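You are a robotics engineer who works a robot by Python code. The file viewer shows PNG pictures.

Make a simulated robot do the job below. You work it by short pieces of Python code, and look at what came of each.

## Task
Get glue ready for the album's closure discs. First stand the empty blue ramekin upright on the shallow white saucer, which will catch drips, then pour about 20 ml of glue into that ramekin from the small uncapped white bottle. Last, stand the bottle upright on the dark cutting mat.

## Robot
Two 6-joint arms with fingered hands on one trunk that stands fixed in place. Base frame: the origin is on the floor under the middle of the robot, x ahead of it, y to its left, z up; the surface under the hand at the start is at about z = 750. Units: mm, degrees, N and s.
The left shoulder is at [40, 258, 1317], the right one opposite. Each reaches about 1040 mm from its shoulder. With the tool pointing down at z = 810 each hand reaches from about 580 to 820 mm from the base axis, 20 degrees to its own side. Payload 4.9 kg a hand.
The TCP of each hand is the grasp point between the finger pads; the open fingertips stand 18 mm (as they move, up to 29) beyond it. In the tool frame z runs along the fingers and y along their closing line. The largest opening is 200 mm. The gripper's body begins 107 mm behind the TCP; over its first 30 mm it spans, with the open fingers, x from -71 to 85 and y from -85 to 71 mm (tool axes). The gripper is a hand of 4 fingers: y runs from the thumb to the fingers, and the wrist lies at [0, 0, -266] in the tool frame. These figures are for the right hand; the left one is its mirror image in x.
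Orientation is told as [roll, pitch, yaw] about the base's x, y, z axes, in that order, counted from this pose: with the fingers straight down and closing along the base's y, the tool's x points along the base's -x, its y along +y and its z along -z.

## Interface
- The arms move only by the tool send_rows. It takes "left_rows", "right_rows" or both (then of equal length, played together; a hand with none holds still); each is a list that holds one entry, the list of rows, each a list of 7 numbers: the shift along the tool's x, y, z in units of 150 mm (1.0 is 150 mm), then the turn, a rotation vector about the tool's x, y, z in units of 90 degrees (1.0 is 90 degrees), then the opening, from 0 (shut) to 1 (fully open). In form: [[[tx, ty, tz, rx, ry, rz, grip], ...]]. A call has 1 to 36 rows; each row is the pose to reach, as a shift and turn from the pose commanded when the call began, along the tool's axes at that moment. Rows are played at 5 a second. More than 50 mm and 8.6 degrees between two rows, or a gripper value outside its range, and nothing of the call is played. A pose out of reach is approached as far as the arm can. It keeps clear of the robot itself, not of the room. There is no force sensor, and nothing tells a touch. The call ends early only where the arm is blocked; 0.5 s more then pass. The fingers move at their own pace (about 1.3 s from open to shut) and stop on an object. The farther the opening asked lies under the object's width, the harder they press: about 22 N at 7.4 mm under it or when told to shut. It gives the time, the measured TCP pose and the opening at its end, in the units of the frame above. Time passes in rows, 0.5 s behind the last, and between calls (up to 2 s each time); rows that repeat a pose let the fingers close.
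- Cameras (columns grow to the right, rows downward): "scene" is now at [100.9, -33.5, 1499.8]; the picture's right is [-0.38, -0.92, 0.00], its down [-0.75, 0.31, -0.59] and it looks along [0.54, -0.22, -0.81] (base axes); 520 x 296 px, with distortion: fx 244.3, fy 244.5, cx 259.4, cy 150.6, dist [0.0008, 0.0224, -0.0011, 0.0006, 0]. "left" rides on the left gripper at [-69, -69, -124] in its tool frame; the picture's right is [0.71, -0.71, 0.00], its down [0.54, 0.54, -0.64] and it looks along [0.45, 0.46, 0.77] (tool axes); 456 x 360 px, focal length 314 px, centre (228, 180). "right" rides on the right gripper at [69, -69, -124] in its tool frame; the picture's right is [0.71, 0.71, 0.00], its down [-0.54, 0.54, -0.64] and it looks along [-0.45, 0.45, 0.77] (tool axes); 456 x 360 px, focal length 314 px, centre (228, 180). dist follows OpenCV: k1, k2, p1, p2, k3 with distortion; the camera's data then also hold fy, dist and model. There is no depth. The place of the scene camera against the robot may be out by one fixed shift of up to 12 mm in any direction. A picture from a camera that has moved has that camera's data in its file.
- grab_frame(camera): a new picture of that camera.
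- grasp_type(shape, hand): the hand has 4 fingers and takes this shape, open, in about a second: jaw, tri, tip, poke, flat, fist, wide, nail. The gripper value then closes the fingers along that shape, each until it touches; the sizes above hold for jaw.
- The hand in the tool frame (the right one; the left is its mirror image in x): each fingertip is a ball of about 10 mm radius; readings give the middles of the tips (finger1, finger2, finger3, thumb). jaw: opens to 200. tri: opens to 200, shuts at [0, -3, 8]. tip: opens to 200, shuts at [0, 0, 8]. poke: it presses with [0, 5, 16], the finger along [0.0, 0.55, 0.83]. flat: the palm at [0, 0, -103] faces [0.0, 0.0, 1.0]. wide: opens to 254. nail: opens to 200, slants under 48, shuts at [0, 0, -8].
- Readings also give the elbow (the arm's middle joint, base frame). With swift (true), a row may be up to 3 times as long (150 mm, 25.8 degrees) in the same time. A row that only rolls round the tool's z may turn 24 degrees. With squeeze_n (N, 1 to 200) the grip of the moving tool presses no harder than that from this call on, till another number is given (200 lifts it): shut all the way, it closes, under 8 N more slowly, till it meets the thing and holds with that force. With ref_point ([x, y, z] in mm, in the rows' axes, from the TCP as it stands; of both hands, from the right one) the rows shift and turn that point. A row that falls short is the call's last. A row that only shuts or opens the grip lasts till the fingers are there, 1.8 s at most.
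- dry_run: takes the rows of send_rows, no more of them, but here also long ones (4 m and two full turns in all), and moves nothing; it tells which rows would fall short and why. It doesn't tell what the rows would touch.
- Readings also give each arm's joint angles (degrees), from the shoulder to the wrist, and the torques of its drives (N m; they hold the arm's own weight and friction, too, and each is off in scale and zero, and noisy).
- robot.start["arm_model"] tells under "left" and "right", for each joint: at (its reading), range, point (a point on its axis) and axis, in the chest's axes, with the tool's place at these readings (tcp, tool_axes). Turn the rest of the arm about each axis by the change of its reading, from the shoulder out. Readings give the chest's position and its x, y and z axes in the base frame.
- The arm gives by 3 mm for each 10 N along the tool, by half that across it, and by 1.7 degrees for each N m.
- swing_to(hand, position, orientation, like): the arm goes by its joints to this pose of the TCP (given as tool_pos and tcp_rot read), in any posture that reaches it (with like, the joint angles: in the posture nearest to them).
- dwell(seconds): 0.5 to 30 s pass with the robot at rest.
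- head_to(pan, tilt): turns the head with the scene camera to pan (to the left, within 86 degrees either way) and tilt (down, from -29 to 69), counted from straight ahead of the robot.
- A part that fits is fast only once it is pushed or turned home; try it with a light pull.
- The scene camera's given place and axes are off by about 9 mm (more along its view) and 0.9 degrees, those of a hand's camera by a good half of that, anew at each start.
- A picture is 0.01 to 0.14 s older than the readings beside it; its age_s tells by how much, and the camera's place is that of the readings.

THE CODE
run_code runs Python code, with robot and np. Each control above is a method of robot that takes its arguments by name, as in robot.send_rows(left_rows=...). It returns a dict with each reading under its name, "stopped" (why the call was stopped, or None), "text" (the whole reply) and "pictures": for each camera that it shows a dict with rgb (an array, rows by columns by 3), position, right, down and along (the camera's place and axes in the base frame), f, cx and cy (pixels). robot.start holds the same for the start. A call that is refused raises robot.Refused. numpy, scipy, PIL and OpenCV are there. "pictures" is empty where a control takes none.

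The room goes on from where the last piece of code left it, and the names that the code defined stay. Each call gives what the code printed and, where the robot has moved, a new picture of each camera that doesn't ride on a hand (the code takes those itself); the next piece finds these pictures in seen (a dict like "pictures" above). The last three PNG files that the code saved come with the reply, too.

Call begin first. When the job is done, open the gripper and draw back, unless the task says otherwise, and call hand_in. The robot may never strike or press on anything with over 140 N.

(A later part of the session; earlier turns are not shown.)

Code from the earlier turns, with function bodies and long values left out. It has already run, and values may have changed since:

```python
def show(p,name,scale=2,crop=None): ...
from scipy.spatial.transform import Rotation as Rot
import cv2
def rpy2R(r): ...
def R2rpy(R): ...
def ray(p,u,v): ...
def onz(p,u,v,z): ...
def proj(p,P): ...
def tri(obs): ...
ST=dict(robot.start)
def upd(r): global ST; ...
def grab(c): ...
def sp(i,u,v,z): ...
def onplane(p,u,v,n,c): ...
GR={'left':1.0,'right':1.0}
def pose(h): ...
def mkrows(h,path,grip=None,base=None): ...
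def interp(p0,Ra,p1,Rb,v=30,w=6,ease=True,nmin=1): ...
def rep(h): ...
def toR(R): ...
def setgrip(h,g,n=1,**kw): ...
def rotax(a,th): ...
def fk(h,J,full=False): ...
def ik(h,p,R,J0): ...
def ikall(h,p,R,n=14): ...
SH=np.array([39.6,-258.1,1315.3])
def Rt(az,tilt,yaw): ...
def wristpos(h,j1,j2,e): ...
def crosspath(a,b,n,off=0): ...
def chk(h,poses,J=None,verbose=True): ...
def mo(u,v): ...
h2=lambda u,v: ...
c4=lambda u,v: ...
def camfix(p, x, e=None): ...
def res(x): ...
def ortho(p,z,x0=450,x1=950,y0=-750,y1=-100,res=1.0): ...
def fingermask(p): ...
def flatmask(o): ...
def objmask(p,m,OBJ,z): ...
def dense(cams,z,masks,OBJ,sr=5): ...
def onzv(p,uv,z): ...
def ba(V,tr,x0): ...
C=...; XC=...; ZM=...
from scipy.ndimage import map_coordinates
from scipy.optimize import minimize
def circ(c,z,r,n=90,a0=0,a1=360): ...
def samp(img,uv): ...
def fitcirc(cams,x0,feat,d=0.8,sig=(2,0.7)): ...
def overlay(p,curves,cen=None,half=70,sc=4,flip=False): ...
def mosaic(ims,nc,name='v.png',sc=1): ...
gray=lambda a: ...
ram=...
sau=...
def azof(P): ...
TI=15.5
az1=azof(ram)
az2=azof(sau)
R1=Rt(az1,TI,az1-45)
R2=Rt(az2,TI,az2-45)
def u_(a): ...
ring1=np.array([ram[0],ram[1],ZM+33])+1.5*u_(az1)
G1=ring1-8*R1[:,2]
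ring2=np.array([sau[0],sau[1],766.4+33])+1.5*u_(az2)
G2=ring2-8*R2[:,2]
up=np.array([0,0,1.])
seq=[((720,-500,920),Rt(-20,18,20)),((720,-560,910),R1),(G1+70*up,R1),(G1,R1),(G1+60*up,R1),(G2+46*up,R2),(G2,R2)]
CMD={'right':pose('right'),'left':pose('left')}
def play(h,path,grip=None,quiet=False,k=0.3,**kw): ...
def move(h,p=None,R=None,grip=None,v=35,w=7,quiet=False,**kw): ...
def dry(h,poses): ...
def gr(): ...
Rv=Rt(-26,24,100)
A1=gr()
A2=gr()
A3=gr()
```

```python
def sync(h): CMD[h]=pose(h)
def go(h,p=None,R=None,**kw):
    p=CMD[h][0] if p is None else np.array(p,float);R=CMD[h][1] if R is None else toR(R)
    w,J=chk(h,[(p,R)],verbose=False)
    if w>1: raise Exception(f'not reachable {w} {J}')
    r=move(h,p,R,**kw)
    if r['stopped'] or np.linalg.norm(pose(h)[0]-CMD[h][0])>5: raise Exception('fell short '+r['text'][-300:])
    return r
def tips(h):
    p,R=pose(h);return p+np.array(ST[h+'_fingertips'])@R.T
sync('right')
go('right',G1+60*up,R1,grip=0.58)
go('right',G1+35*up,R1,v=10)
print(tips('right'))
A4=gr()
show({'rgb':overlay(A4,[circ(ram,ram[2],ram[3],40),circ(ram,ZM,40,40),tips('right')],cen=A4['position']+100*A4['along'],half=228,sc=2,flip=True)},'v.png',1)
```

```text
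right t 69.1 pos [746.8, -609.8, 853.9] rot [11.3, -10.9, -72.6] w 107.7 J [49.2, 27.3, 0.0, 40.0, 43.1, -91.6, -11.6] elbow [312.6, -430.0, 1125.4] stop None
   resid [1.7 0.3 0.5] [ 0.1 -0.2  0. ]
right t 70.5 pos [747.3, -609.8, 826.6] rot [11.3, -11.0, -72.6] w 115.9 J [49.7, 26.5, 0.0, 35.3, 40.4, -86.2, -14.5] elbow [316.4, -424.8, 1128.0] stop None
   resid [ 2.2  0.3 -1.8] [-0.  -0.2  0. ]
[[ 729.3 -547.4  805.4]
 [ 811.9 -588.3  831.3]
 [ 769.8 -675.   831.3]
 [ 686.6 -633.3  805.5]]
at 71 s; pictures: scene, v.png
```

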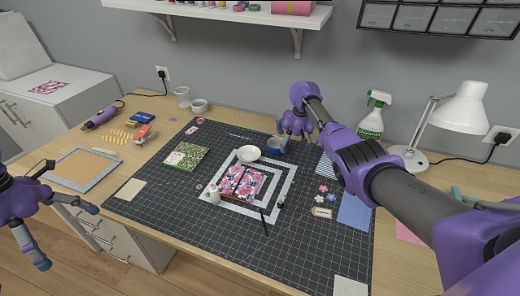

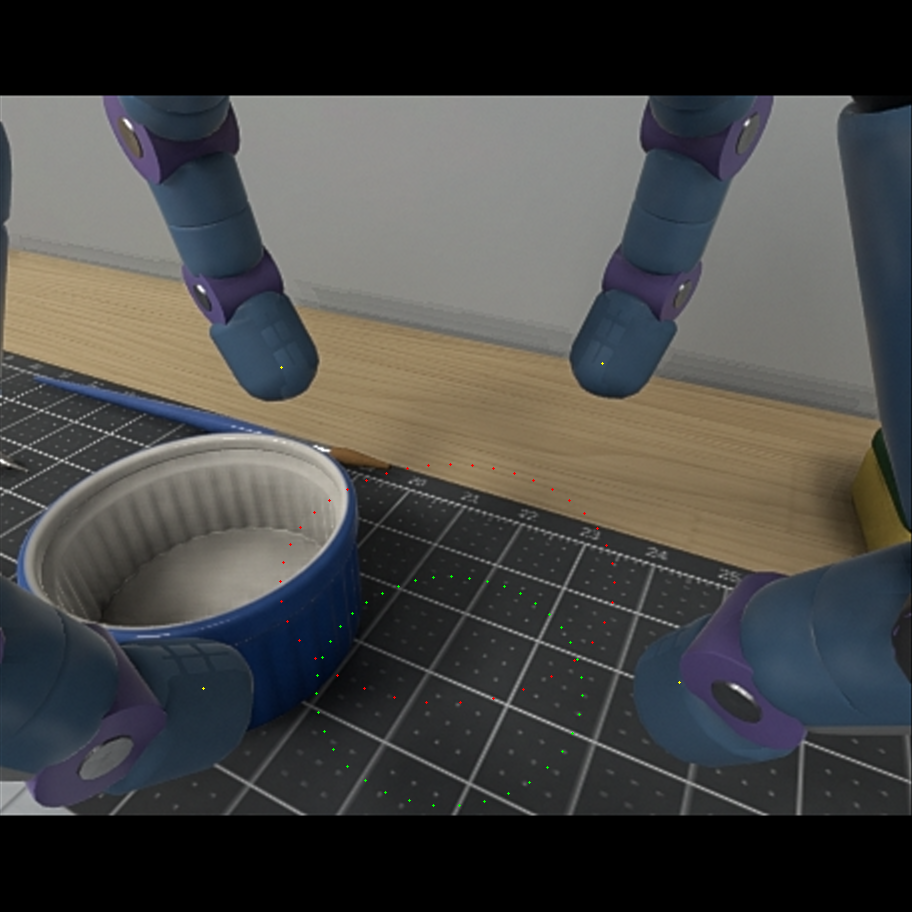

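```python
go('right',G1+90*up,R1,v=15)
B1=gr()
go('right',(735,-520,890),Rt(-20,18,-65),grip=0.9)
B2=gr()
go('right',(720,-500,890),Rt(-20,18,-120))
B3=gr()
mosaic([A['rgb'][::-1,::-1] for A in (B1,B2,B3)],3,sc=1.3)
mosaic([ortho(A,800) for A in (A4,B1,B2,B3)],2,'o.png')
```

```text
right t 72.1 pos [743.4, -609.6, 881.6] rot [10.9, -10.8, -72.7] w 115.9 J [48.8, 28.1, 0.0, 44.3, 46.0, -97.3, -8.6] elbow [309.1, -434.4, 1124.2] stop None
   resid [-1.7  0.5 -1.8] [ 0.   0.2 -0.2]
right t 73.3 pos [733.4, -517.9, 889.5] rot [13.1, -12.7, -66.5] w 178.1 J [37.2, 24.4, 0.0, 66.4, 50.4, -105.9, -1.7] elbow [270.0, -412.8, 1064.7] stop None
   resid [-1.6  2.1 -0.5] [-0.  -0.2 -0. ]
right t 76.1 pos [721.4, -501.2, 889.9] rot [18.0, 3.1, -119.3] w 178.1 J [34.2, 24.0, 0.0, 71.8, 51.8, -108.9, 56.7] elbow [260.6, -411.6, 1050.3] stop None
   resid [ 1.4 -1.2 -0.1] [-0.1 -0.2  0.2]
at 76 s; pictures: scene, v.png, o.png
```

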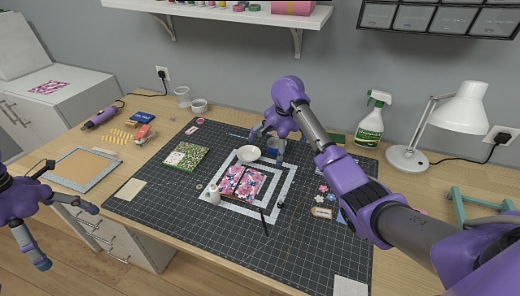

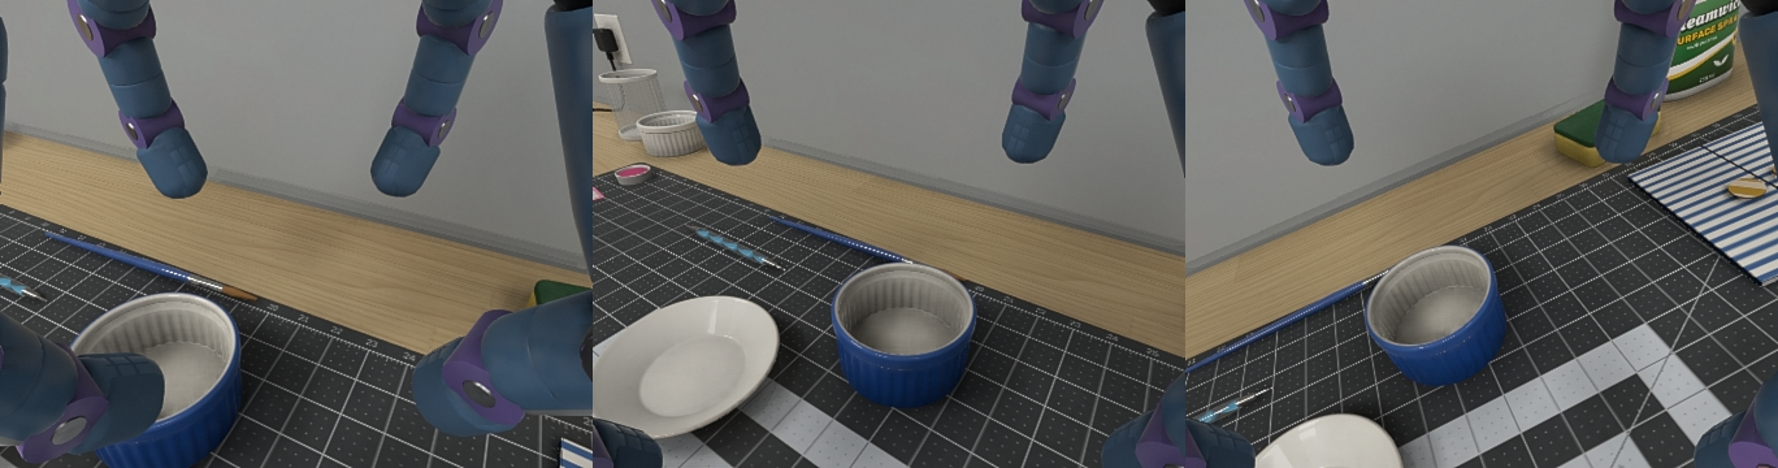

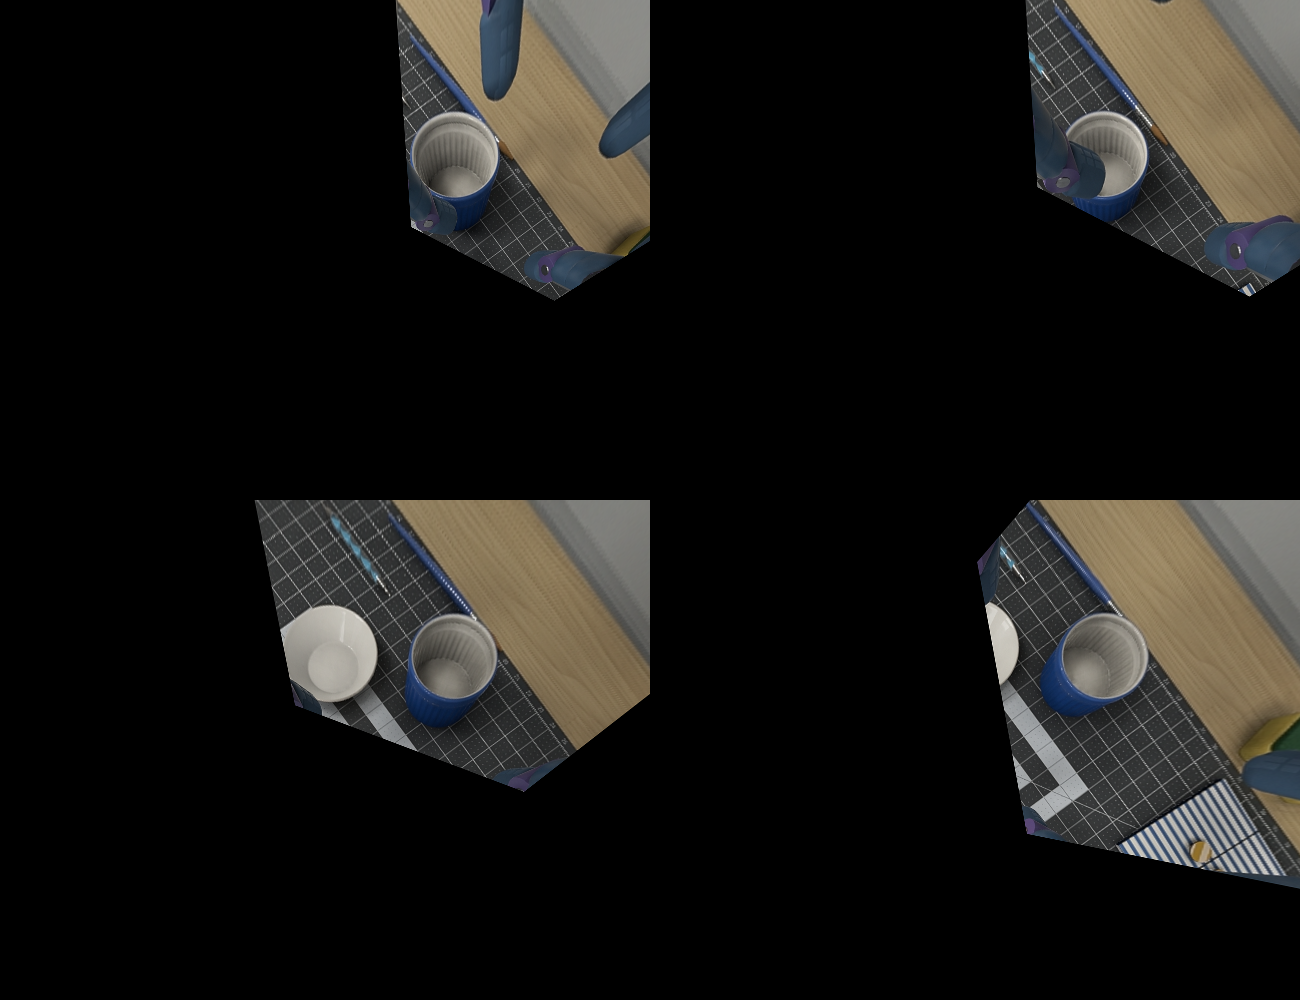

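```python
ramB=fitcirc([B2,B3,A4],[795,-555,800,42.9],gray);print(ramB)
print(fitcirc([B2,A2,A1],sau,gray),sau)
print(fitcirc([A1,A2,A3],ram,gray),ram)
az1=azof(ramB)
for TI1 in (19,20,21,22):
    Rg=Rt(az1,TI1,az1-45);ring=np.array([ramB[0],ramB[1],ZM+29])+1.5*u_(az1);G=ring-8*Rg[:,2]
    print(TI1,chk('right',[(G+70*up,Rg),(G,Rg)],verbose=False))
```

```text
[ 794.3 -554.   800.5   42.8]
[ 822.  -422.3  777.1   54.4] [ 822.2 -422.2  777.1   54.4]
[ 745.4 -610.9  800.1   42.7] [ 745.7 -610.4  799.9   42.9]
19 (np.float64(1.9197538959652194e-11), array([ 60.4,  20.1,   0. ,  13.5,  27.8, -66.4, -25.4]))
20 (np.float64(6.143965971598939e-13), array([ 55.8,  20.3,   0. ,  21.5,  29.7, -69.5, -23.3]))
21 (np.float64(1.45041362927405e-11), array([ 53.1,  20.5,   0. ,  25.8,  30.6, -70.5, -22.3]))
22 (np.float64(3.8740418104608586e-12), array([ 51. ,  20.6,   0. ,  29.2,  31. , -70.9, -21.6]))
at 76 s; pictures: none, as the robot has not moved
```

```python
Rg=Rt(az1,20.3,az1-45);ring=np.array([ramB[0],ramB[1],ZM+30.5])+1.5*u_(az1);G=ring-8*Rg[:,2]
go('right',G+80*up,Rg,grip=0.545)
setgrip('right',0.545,2)
go('right',G+48*up,Rg,v=12)
print(tips('right'))
A=gr();print(fitcirc([A],ramB,gray))
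def full(A,curves,name='v.png',flip=True): 
    show({'rgb':overlay(A,curves,cen=A['position']+100*A['along'],half=228,sc=2,flip=flip)[96:-96]},name,1)
full(A,[circ(ramB,ramB[2],ramB[3],40),circ(ramB,ZM,40,40),tips('right')])
```

```text
right t 78.7 pos [792.0, -553.5, 870.7] rot [14.4, -14.0, -68.2] w 109.0 J [50.3, 22.3, 0.0, 42.0, 38.2, -88.5, -13.8] elbow [326.5, -396.8, 1122.2] stop None
   resid [-1.1  0.  -0. ] [ 0.1  0.3 -0. ]
right t 80.3 pos [792.2, -553.5, 838.1] rot [14.5, -14.0, -68.3] w 109.0 J [50.9, 21.6, 0.0, 36.6, 35.5, -82.2, -16.8] elbow [331.0, -393.7, 1120.2] stop None
   resid [-0.9  0.  -0.6] [ 0.1  0.2 -0.1]
[[ 771.3 -496.5  815.1]
 [ 850.8 -528.6  846.8]
 [ 818.2 -612.4  846.1]
 [ 738.5 -580.9  815. ]]
[ 710.2 -522.1  880.7   13.3]
at 80 s; pictures: scene, v.png
```

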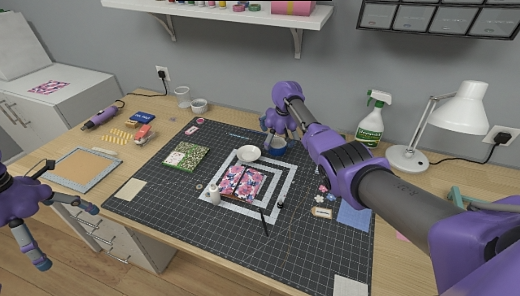

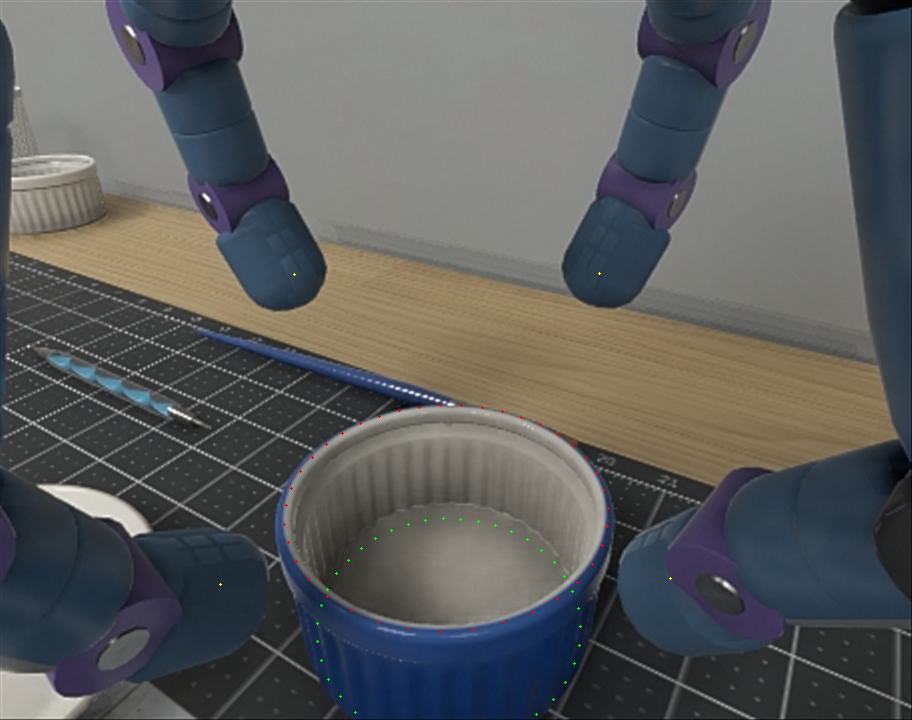

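```python
go('right',G+20*up,Rg,v=10)
go('right',G+1*up,Rg,v=7)
print(tips('right'))
A=gr()
full(A,[circ(ramB,ramB[2],ramB[3],40),circ(ramB,ZM,40,40),tips('right')])
```

```text
right t 81.7 pos [793.6, -553.3, 809.2] rot [14.5, -14.0, -68.3] w 109.0 J [53.1, 20.9, 0.0, 28.8, 32.3, -75.1, -20.4] elbow [339.2, -391.3, 1134.5] stop None
   resid [ 0.5  0.2 -1.5] [ 0.1  0.2 -0.1]
right t 82.8 pos [793.8, -552.6, 790.9] rot [14.6, -14.0, -68.3] w 109.0 J [55.6, 20.3, 0.0, 21.8, 29.7, -69.4, -23.1] elbow [344.7, -386.6, 1147.0] stop None
   resid [ 0.7  0.9 -0.8] [ 0.2  0.1 -0.1]
[[ 772.9 -495.5  767.9]
 [ 852.4 -527.7  799.7]
 [ 819.8 -611.5  798.9]
 [ 740.1 -580.   767.7]]
at 83 s; pictures: scene, v.png
```

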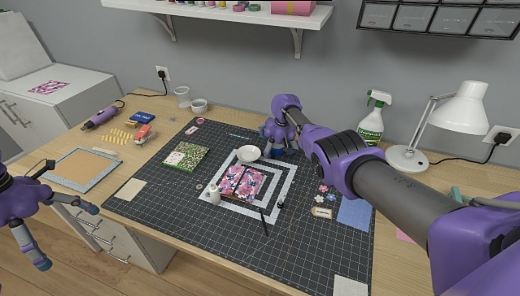

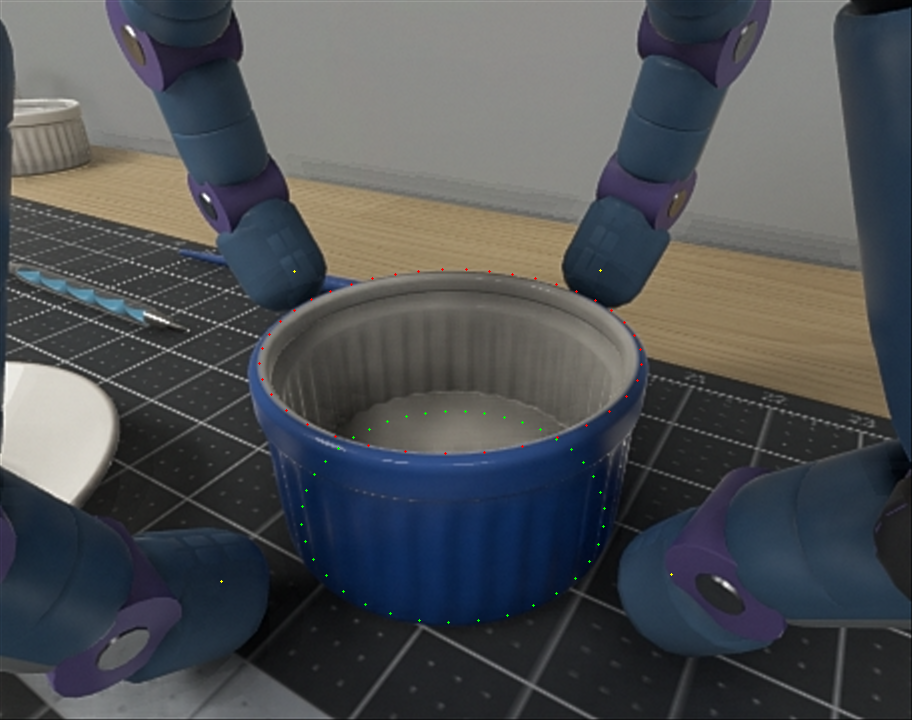

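```python
go('right',G-1*up,Rg,v=7,quiet=True)
setgrip('right',0.0,1,squeeze_n=7);print(ST['right_grip_width'],ST['right_fingertips'])
setgrip('right',0.0,4);rep('right');print(ST['right_fingertips']);print(tips('right'))
A=gr()
full(A,[circ(ramB,ramB[2],ramB[3],40),circ(ramB,ZM,40,40),tips('right')])
```

```text
86.7 [[51.5, 1.0, 7.9], [0.4, 53.5, 7.5], [-52.4, 0.1, 7.5], [0.3, -52.2, 8.1]]
right t 85.7 pos [793.7, -552.9, 788.9] rot [14.6, -14.1, -68.2] w 86.6 J [55.7, 20.3, 0.0, 21.3, 29.6, -69.0, -23.4] elbow [347.4, -385.8, 1147.6] stop None
[[51.5, 1.0, 7.9], [0.4, 53.5, 7.5], [-52.4, 0.1, 7.5], [0.3, -52.2, 8.1]]
[[ 778.6 -507.1  769.2]
 [ 842.8 -531.2  794.8]
 [ 815.1 -601.   794.7]
 [ 750.5 -575.4  768.5]]
at 86 s; pictures: scene, v.png
```

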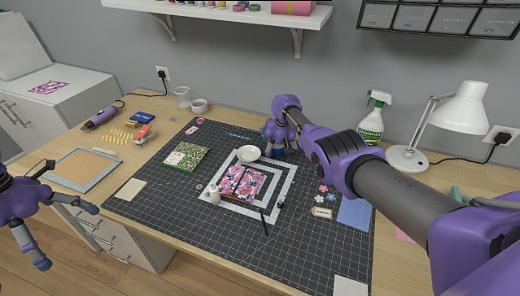

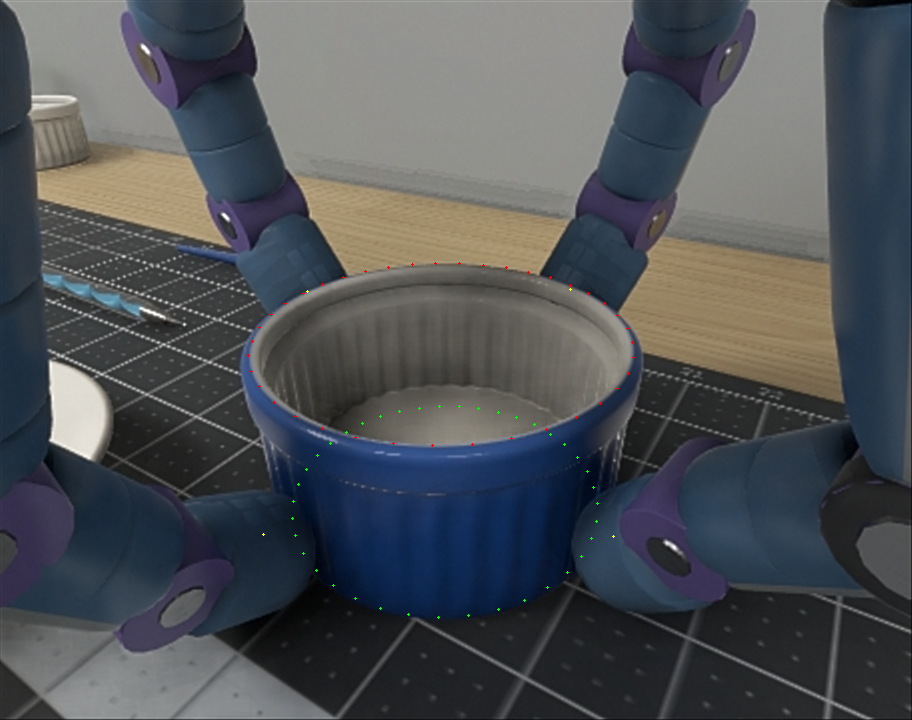

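```python
pg,Rgm=pose('right')
def totool(P,pR): return (P-pR[0])@pR[1]
def fromtool(P,h='right'): p,R=pose(h);return p+P@R.T
rimT=totool(circ(ramB,ramB[2],ramB[3],40),(pg,Rgm));baseT=totool(circ(ramB,ZM,40,40),(pg,Rgm))
go('right',G+13*up,Rg,v=6)
A=gr()
full(A,[fromtool(rimT),fromtool(baseT),tips('right')])
```

```text
right t 86.8 pos [792.7, -555.2, 803.0] rot [14.6, -14.1, -68.2] w 86.6 J [52.9, 20.9, 0.0, 28.1, 32.0, -74.1, -20.9] elbow [337.7, -392.1, 1131.8] stop None
   resid [-0.4 -1.7 -0.7] [0.1 0.1 0. ]
at 87 s; pictures: scene, v.png
```

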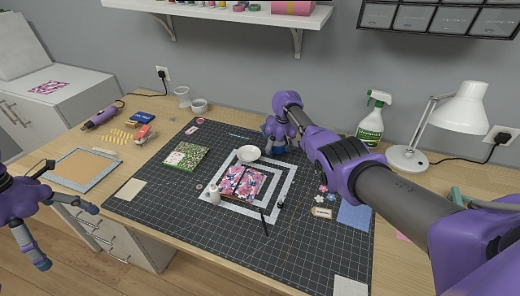

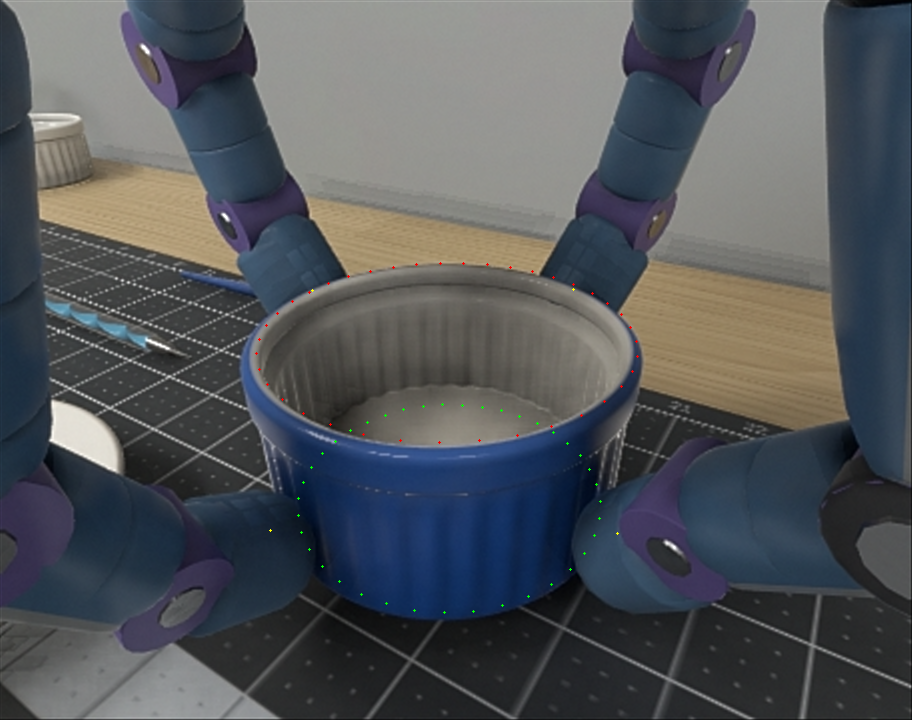

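```python
d=np.array([745-ramB[0],-548-ramB[1],0])
go('right',G+d+13*up,Rg,v=15)
go('right',G+d-0.3*up,Rg,v=4)
print('base z',fromtool(baseT)[:,2].min(),fromtool(baseT)[:,2].max())
setgrip('right',0.53,3);rep('right')
go('right',G+d+6*up,Rg,v=5)
A=gr();A5=A
def fitxy(cams,x0,feat=gray,d=0.8,sig=(2,0.7)):
    x=np.array(x0,float)
    for sg in sig:
        F=[cv2.GaussianBlur(feat(np.asarray(p['rgb']).astype(np.float32)),(0,0),sg) for p in cams]
        def f(y):
            return -sum(np.nansum(samp(g,proj(p,circ(y,x[2],x[3]-d*sg)))-samp(g,proj(p,circ(y,x[2],x[3]+d*sg)))) for p,g in zip(cams,F))
        x[:2]=minimize(f,x[:2],method='Nelder-Mead',options=dict(initial_simplex=np.vstack([x[:2],x[:2]+1*np.eye(2)]))).x
    return x
ramC=fitxy([A],[745,-548,800.3,42.8]);print(ramC)
full(A,[circ(ramC,ramC[2],ramC[3],40),circ(ramC,ZM,40,40),tips('right')])
```

```text
right t 88.2 pos [742.2, -547.9, 804.4] rot [14.6, -14.4, -68.3] w 86.2 J [36.9, 23.7, 0.0, 53.9, 40.9, -86.5, -11.6] elbow [272.6, -408.3, 1061.4] stop None
   resid [-1.6 -0.4  0.7] [-0.2 -0.  -0.1]
right t 89.7 pos [744.2, -546.5, 789.5] rot [14.6, -14.3, -68.3] w 86.1 J [37.4, 23.2, 0.0, 51.2, 39.6, -83.9, -13.1] elbow [277.1, -405.0, 1064.0] stop None
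   resid [ 0.4  1.  -0.9] [-0.1  0.  -0.1]
base z 753.2038494705206 753.4828058182028
right t 91.1 pos [744.4, -546.5, 789.7] rot [14.6, -14.4, -68.3] w 105.7 J [37.4, 23.2, 0.0, 51.2, 39.6, -83.9, -13.1] elbow [277.1, -405.0, 1064.0] stop None
right t 91.8 pos [744.9, -548.3, 797.2] rot [14.6, -14.3, -68.3] w 105.7 J [37.6, 23.4, 0.0, 51.9, 40.1, -85.0, -12.5] elbow [275.9, -402.6, 1065.1] stop None
   resid [ 1.1 -0.8  0.5] [-0.1  0.  -0.1]
[ 743.7 -547.5  800.3   42.8]
at 92 s; pictures: scene, v.png
```

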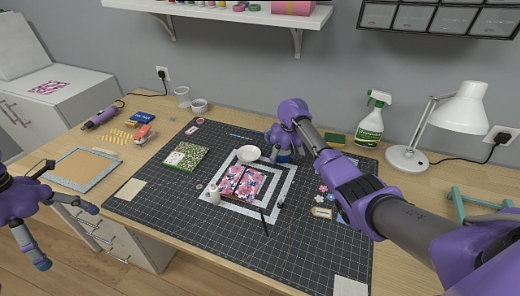

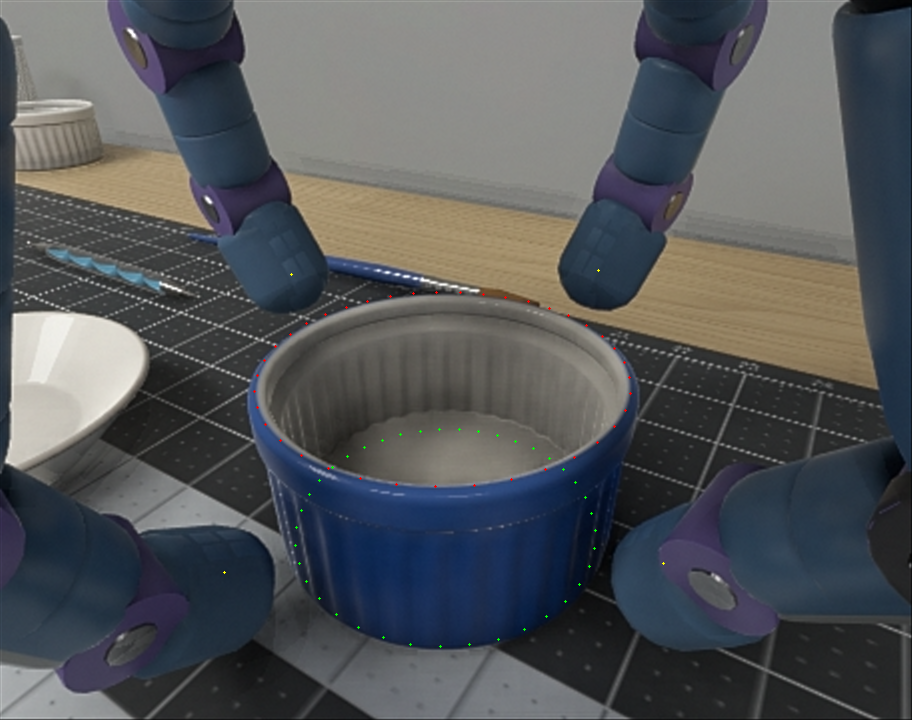

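```python
az1=azof(ramC);R1=Rt(az1,TI,az1-45)
ring1=np.array([ramC[0],ramC[1],ZM+33.8])+1.5*u_(az1);G1=ring1-8*R1[:,2]
go('right',G1,R1,v=5,w=2)
setgrip('right',0.0,1,squeeze_n=7);setgrip('right',0.0,3);rep('right');print(tips('right'))
A=gr();ramD=fitxy([A],ramC);print(ramD)
pg=pose('right')
rimT=totool(circ(ramD,ramD[2],ramD[3],41)[:-1],pg);baseT=totool(circ(ramD,ZM,40,41)[:-1],pg)
go('right',G1+15*up,R1,v=6)
A=gr()
full(A,[fromtool(rimT),fromtool(baseT),tips('right')])
```

```text
right t 92.9 pos [744.0, -547.8, 794.4] rot [11.4, -10.8, -68.3] w 105.7 J [42.5, 22.8, 0.0, 44.6, 40.8, -87.8, -13.0] elbow [298.3, -404.7, 1085.7] stop None
   resid [ 0.9 -0.5  0.2] [ 0.2 -0.2  0.2]
right t 95.0 pos [743.9, -548.1, 794.3] rot [11.3, -10.8, -68.3] w 84.9 J [42.6, 22.8, 0.0, 44.5, 40.7, -87.9, -13.0] elbow [298.3, -404.7, 1085.7] stop None
[[ 727.1 -501.8  776.9]
 [ 793.  -528.1  797.1]
 [ 764.3 -597.1  796.2]
 [ 700.1 -569.1  776.4]]
[ 746.2 -548.7  800.3   42.8]
right t 96.2 pos [742.6, -546.1, 810.6] rot [11.4, -10.9, -68.3] w 84.6 J [42.1, 23.1, 0.0, 47.5, 42.2, -90.9, -11.2] elbow [292.7, -403.6, 1082.6] stop None
   resid [-0.5  1.2  1.4] [ 0.1 -0.3  0.2]
at 96 s; pictures: scene, v.png
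```

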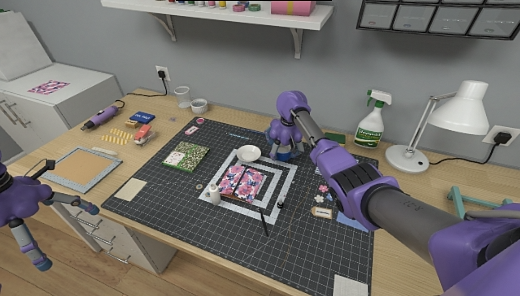

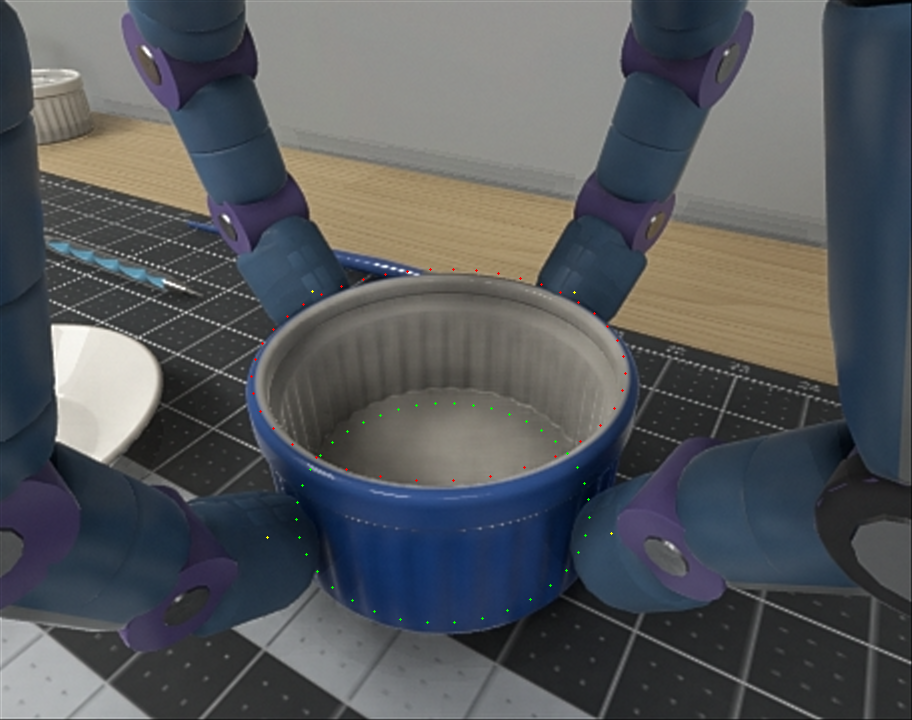

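```python
A_prev=A
go('right',G1+45*up,R1,v=10)
A=gr()
def pcirc(x,dz,r,n=90,a0=0,a1=360):
    Rr=Rot.from_rotvec(np.radians([x[3],x[4],0])).as_matrix()
    return x[:3]+circ((0,0),dz,r,n,a0,a1)@Rr.T
def fitpose(cams,x0,parts,sig=(1.5,0.7),d=0.6,free=(0,1,2,3,4)):
    x=np.array(x0,float);free=list(free)
    for sg in sig:
        F=[[cv2.GaussianBlur(pt[0](np.asarray(p['rgb']).astype(np.float32)),(0,0),sg) for pt in parts] for p in cams]
        def f(y):
            xx=x.copy();xx[free]=y;s=0
            for p,gs in zip(cams,F):
                for g,(_,dz,r,a0,a1,n) in zip(gs,parts):
                    s-=np.nansum(samp(g,proj(p,pcirc(xx,dz,r-d*sg,n,a0,a1)))-samp(g,proj(p,pcirc(xx,dz,r+d*sg,n,a0,a1))))
            return s
        for k in range(2): x[free]=minimize(f,x[free],method='Nelder-Mead',options=dict(initial_simplex=np.vstack([x[free],x[free]+1*np.eye(len(free))]))).x
    return x
blue=lambda a:2*(a[...,2]-a[...,0])
redn=lambda a:a[...,0]-0.8*np.clip(a[...,2]-a[...,0],0,None)
parts=[(redn,0,42.8,0,360,120),(blue,-47.5,40.3,120,200,50)]
for AA,c0 in [(A5,ramC[:3]),(A_prev,ramD[:3]+14*up),(A,fromtool(rimT).mean(0))]:
    x=fitpose([AA],[*c0,0,0],parts);print(x,totool(x[:3],(AA['tp'],AA['tR'])))
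full(A,[pcirc(x,0,42.8,40),pcirc(x,-47.5,40.3,40)])
```

```text
right t 97.6 pos [742.5, -549.1, 839.2] rot [11.4, -10.9, -68.3] w 84.6 J [41.9, 24.1, 0.0, 51.7, 45.0, -96.2, -8.4] elbow [293.2, -408.8, 1085.4] stop None
   resid [-0.6 -1.8 -0. ] [ 0.1 -0.3  0.2]
[ 744.2 -547.8  799.4    0.2    0.5] [ 0.2  0.2 -2.4]
[ 743.2 -546.9  815.8    0.3    0.4] [-1.9  1.3 -4.8]
[ 743.  -548.1  844.8    0.1    0.5] [-0.3  1.9 -5.4]
at 98 s; pictures: scene, v.png
```

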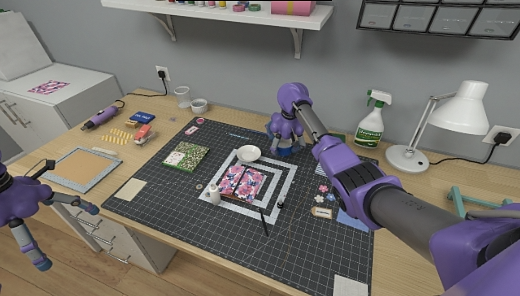

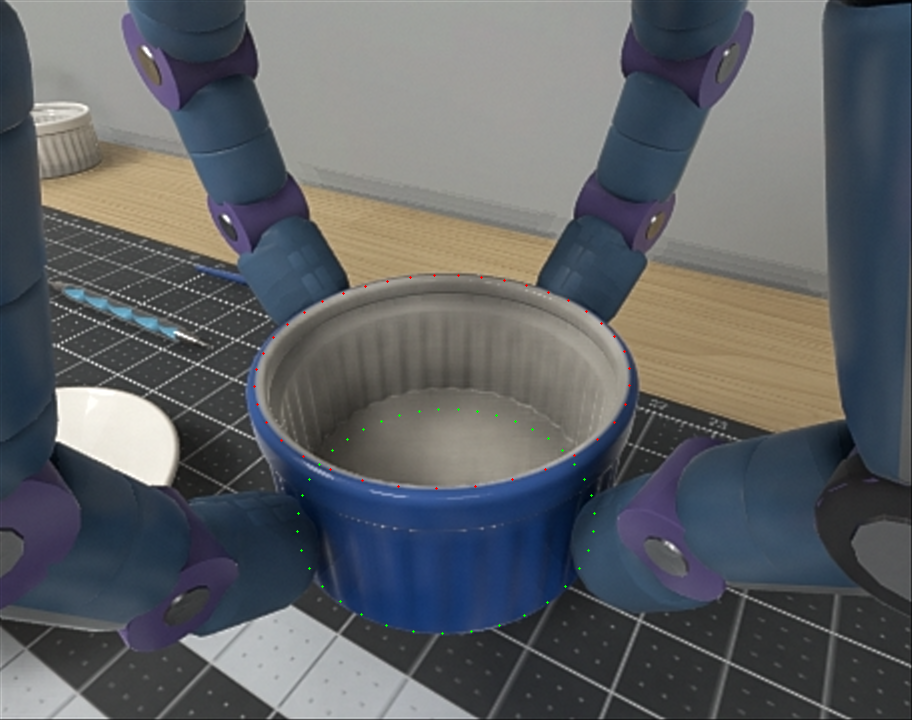

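```python
rc=np.array([-1.1,1.5,-5.1])
az2=azof(sau);R2=Rt(az2,TI,az2-45)
def ramgoal(zbase,xy=sau[:2]): return np.array([xy[0],xy[1],zbase+47.5])-R2@rc
go('right',ramgoal(800),R2,v=20)
A=gr();x=fitpose([A],[*fromtool(rc),0,0],parts);print(x,fromtool(rc))
o1=overlay(A,[pcirc(x,0,42.8,40),pcirc(x,-47.5,40.3,40),circ(sau,sau[2],sau[3],60)],cen=A['position']+100*A['along'],half=228,sc=2,flip=True)[96:-96]
go('right',ramgoal(780),R2,v=7)
A=gr();x=fitpose([A],[*fromtool(rc),0,0],parts);print(x,fromtool(rc));print(tips('right'))
o2=overlay(A,[pcirc(x,0,42.8,40),pcirc(x,-47.5,40.3,40),circ(sau,sau[2],sau[3],60)],cen=A['position']+100*A['along'],half=228,sc=2,flip=True)[96:-96]
mosaic([o1,o2],2)
```

```text
right t 100.5 pos [821.3, -421.5, 841.3] rot [10.8, -11.1, -58.0] w 84.6 J [56.3, 11.6, 0.0, 31.4, 30.7, -86.6, -17.5] elbow [360.3, -333.8, 1142.7] stop None
   resid [-0.4  0.8 -0.8] [-0.3  0.1 -0.2]
[ 822.8 -421.   847.2   -0.3    0.6] [ 821.8 -421.3  846.7]
right t 101.9 pos [820.8, -422.2, 821.7] rot [10.8, -11.1, -58.1] w 84.6 J [57.6, 11.4, 0.0, 26.3, 28.6, -81.7, -19.7] elbow [365.8, -332.1, 1148.4] stop None
   resid [-0.9  0.1 -0.4] [-0.3  0.1 -0.3]
[ 821.8 -421.9  826.9   -0.2    0.6] [ 821.3 -422.   827.1]
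[[ 796.  -379.8  804. ]
 [ 865.7 -393.8  824.1]
 [ 849.5 -466.9  823.9]
 [ 781.3 -450.7  804.2]]
at 102 s; pictures: scene, v.png
```

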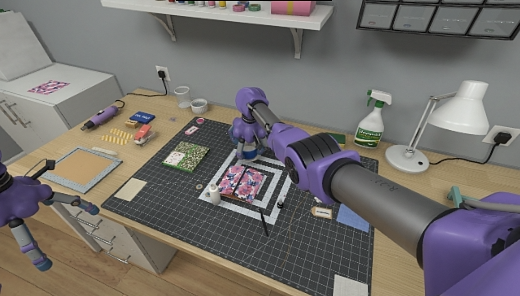

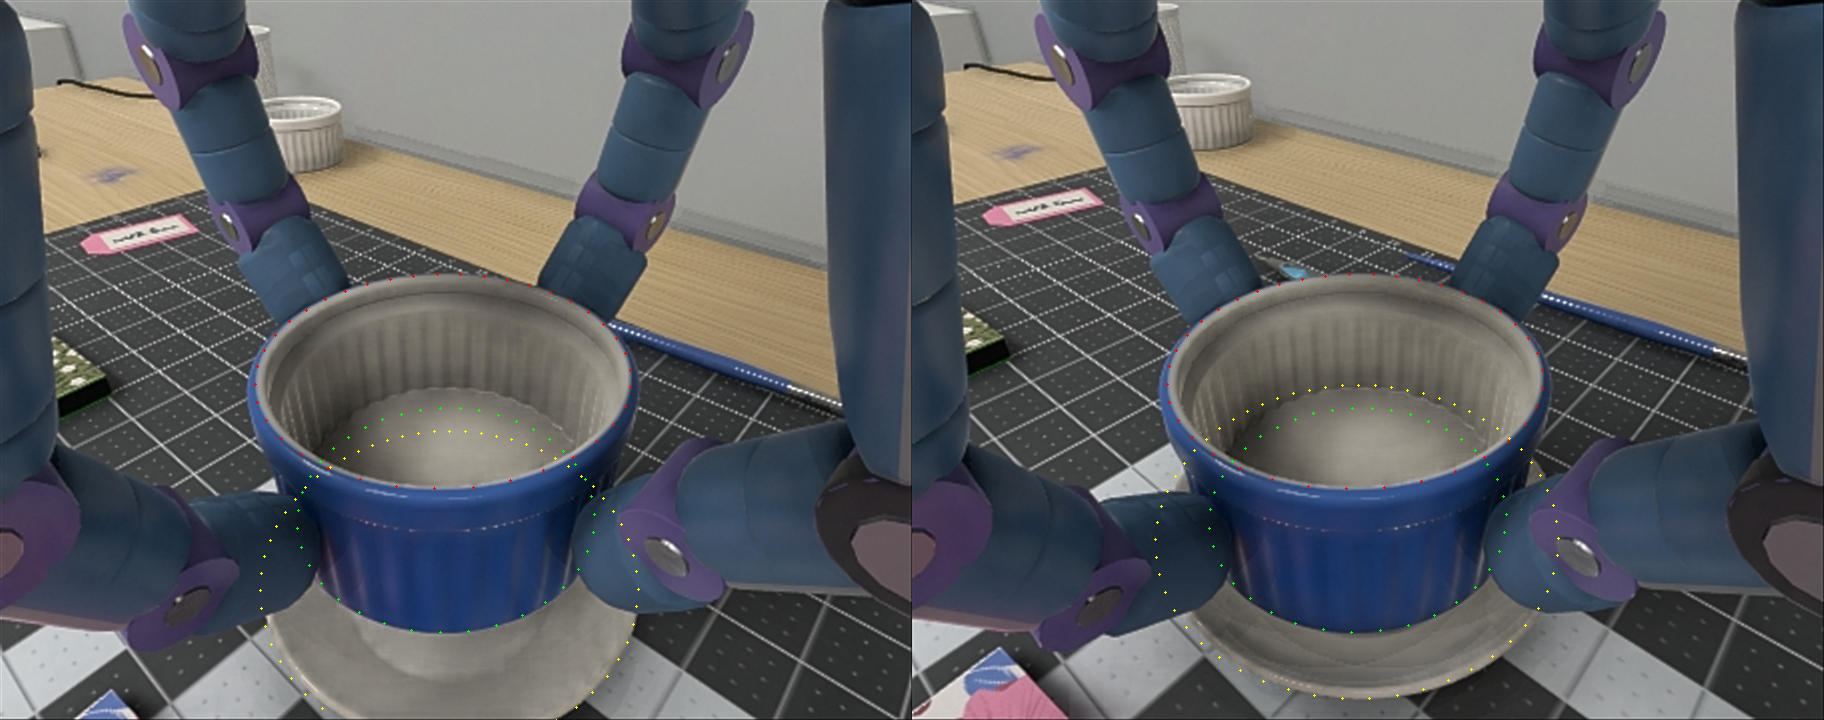

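```python
def shift(A,B,box):
    a=cv2.cvtColor(np.asarray(A['rgb']).astype(np.uint8),cv2.COLOR_RGB2GRAY).astype(np.float32)
    b=cv2.cvtColor(np.asarray(B['rgb']).astype(np.uint8),cv2.COLOR_RGB2GRAY).astype(np.float32)
    x0,y0,x1,y1=box;T=a[y0:y1,x0:x1];W=np.array([[1,0,x0],[0,1,y0]],np.float32)
    try: _,W=cv2.findTransformECC(T,b,W,cv2.MOTION_TRANSLATION,(3,50,1e-5),None,3)
    except Exception as e: return None
    return np.round(W[:,2]-[x0,y0],2).tolist()
Aref=A;prev=A
for zb in (772,770,768.5,767,765.5):
    go('right',ramgoal(zb),R2,v=3,quiet=True,k=0)
    A=gr()
    print(zb,np.round(fromtool(rc)-[0,0,47.5],1),ST['right_joint torques'],'ram',shift(Aref,A,(190,100,270,130)),'saucer',shift(prev,A,(200,8,260,36)),'bg',shift(prev,A,(370,215,450,260)));prev=A
print(tips('right'))
x=fitpose([A],[*fromtool(rc),0,0],parts);print(x)
full(A,[pcirc(x,0,42.8,40),pcirc(x,-47.5,40.3,40),circ(sau,sau[2],sau[3],60)])
```

```text
772 [ 822.7 -421.8  772.5] [32.45, 4.59, -0.64, 10.19, -0.46, 0.47, 0.33] ram [0.1, -1.04] saucer None bg [1.33, 3.13]
770 [ 822.9 -421.6  770.5] [32.52, 4.33, -0.64, 9.66, -0.44, 0.59, 0.28] ram [0.15, -1.03] saucer [0.64, 1.48] bg [0.15, 0.78]
768.5 [ 822.1 -422.8  769.8] [32.32, 5.08, -0.83, 9.51, -0.44, 0.73, 0.22] ram [0.12, -0.58] saucer None bg [-0.19, 1.26]
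767 [ 822.2 -422.9  769.3] [31.3, 4.45, -0.67, 8.56, -0.34, 0.54, 0.21] ram [-0.17, -0.39] saucer [0.7, 0.82] bg [0.15, 0.2]
765.5 [ 822.8 -421.7  768.8] [28.91, 3.84, -0.89, 8.12, -0.35, 0.73, 0.24] ram [-0.68, 0.22] saucer [-0.19, 0.41] bg [-0.32, -0.08]
[[ 797.8 -380.4  793.3]
 [ 867.7 -393.5  814. ]
 [ 851.2 -466.5  812.9]
 [ 783.1 -450.4  793. ]]
[ 823.7 -423.5  816.     0.4   -0.2]
at 105 s; pictures: scene, v.png
```

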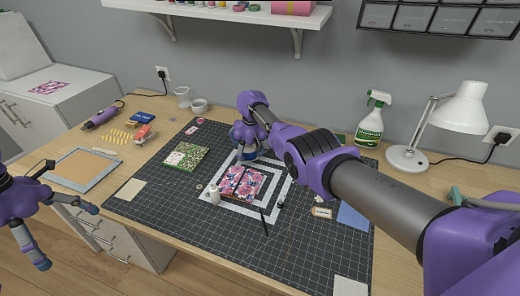

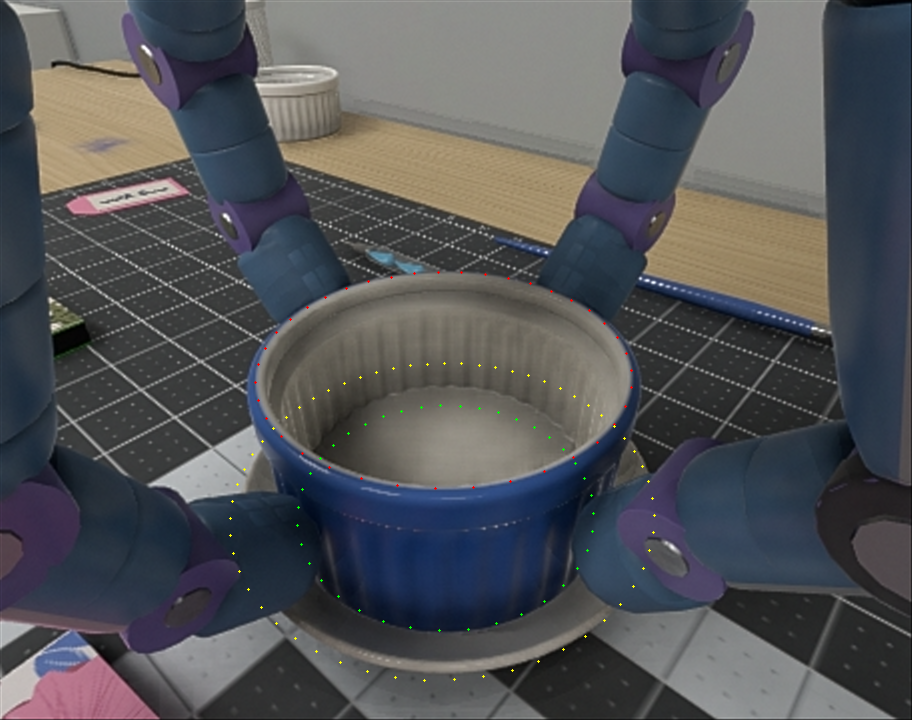

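```python
go('right',ramgoal(768),R2,v=3,quiet=True,k=0)
setgrip('right',0.52,4);rep('right');print(tips('right'))
A=gr();x=fitpose([A],[823,-423,816,0,0],parts);print(x)
go('right',ramgoal(785),R2,v=6,k=0)
go('right',ramgoal(830),R2,v=12)
D1=gr();x=fitpose([D1],x,parts);print(x)
o1=overlay(A,[pcirc(x,0,42.8,40),pcirc(x,-47.5,40.3,40),circ(sau,sau[2],sau[3],60)],cen=A['position']+100*A['along'],half=228,sc=2,flip=True)[96:-96]
A=D1
o2=overlay(A,[pcirc(x,0,42.8,40),pcirc(x,-47.5,40.3,40),circ(sau,sau[2],sau[3],60)],cen=A['position']+100*A['along'],half=228,sc=2,flip=True)[96:-96]
mosaic([o1,o2],2)
```

```text
right t 107.6 pos [821.4, -421.4, 809.0] rot [11.3, -10.8, -58.1] w 104.1 J [59.3, 11.4, 0.0, 21.5, 27.5, -77.6, -21.7] elbow [372.6, -334.1, 1159.8] stop None
[[ 791.4 -370.6  789.4]
 [ 874.3 -388.4  813.1]
 [ 855.9 -473.2  812.7]
 [ 772.8 -455.5  789.9]]
[ 822.  -420.   815.3    0.6   -0.1]
right t 108.8 pos [820.4, -422.0, 825.8] rot [11.3, -10.9, -58.1] w 104.1 J [56.6, 11.7, 0.0, 28.6, 30.0, -83.3, -19.1] elbow [361.9, -335.7, 1143.7] stop None
   resid [-1.3  0.3 -1.3] [ 0.1 -0.2 -0.2]
right t 110.3 pos [821.6, -423.5, 872.1] rot [11.3, -10.9, -58.1] w 104.1 J [55.7, 12.2, 0.0, 36.9, 34.0, -92.6, -15.1] elbow [361.2, -337.6, 1137.3] stop None
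   resid [-0.1 -1.2  0. ] [ 0.1 -0.2 -0.2]
[ 824.2 -421.7  817.7    0.6   -0.1]
at 110 s; pictures: scene, v.png
```

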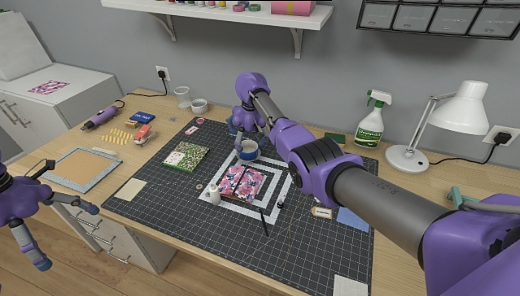

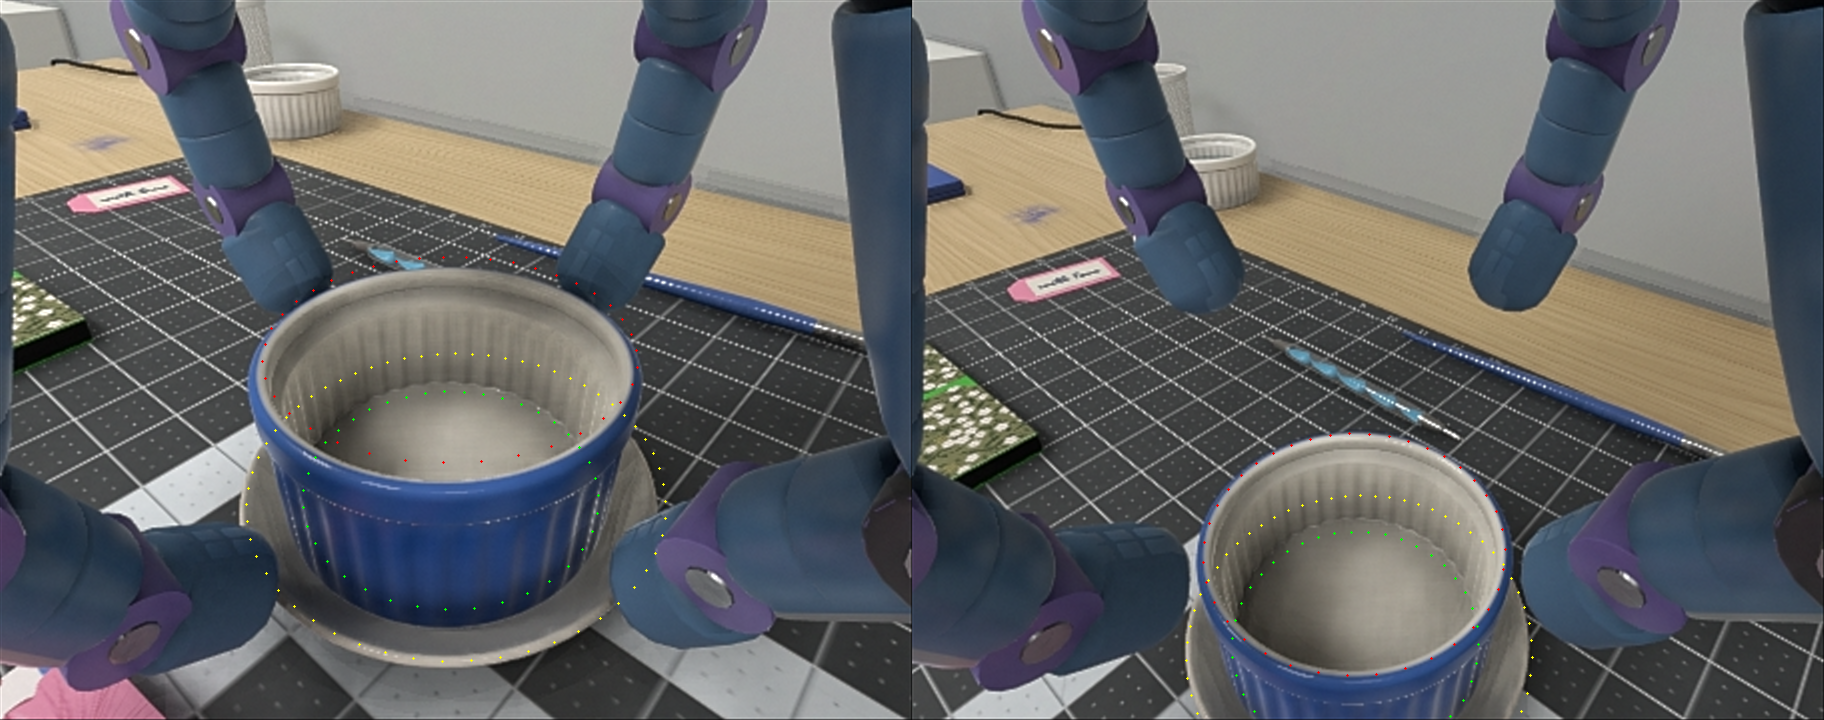

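```python
go('right',(800,-422,900),Rt(-12,20,-57),grip=1.0)
REFP=[((800,-422,880),Rt(-12,22,-57)),((805,-415,885),Rt(-12,22,20)),((815,-420,890),Rt(-12,25,100))]
REF=[]
for p,R in REFP:
    go('right',p,R);REF.append(gr())
xr=fitpose(REF+[D1],[823,-422,816.5,0,0],parts[:1]);print(xr)
mosaic([overlay(A,[pcirc(xr,0,42.8,40),pcirc(xr,-41,37.5,40)],half=100,sc=3,flip=True) for A in REF],3)
```

```text
right t 111.3 pos [802.0, -421.3, 900.5] rot [14.3, -14.1, -58.6] w 195.5 J [45.7, 13.5, 0.0, 57.4, 39.2, -101.0, -9.6] elbow [323.1, -346.6, 1086.4] stop None
   resid [2.  0.7 0.5] [-0.2  0.1  0.1]
right t 112.0 pos [801.7, -422.0, 879.4] rot [15.9, -15.3, -58.9] w 198.9 J [43.4, 13.5, 0.0, 57.8, 37.3, -95.8, -11.5] elbow [313.0, -348.3, 1075.1] stop None
   resid [ 1.7  0.  -0.6] [0.  0.1 0.3]
right t 115.6 pos [804.4, -415.1, 885.0] rot [-12.3, -18.5, 21.9] w 198.9 J [43.7, 12.8, 0.0, 58.3, 36.5, -96.5, -87.6] elbow [315.1, -343.3, 1074.8] stop None
   resid [-0.6 -0.1  0. ] [-0.2 -0.1 -0.1]
right t 119.6 pos [814.8, -418.6, 888.2] rot [-23.1, 9.1, 98.1] w 198.9 J [43.7, 13.0, 0.0, 58.2, 35.3, -93.2, -169.1] elbow [318.4, -341.3, 1076.0] stop None
   resid [-0.2  1.4 -1.8] [-0.   0.3 -0.1]
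[ 823.4 -421.7  817.3    0.2   -0.5]
at 120 s; pictures: scene, v.png
```

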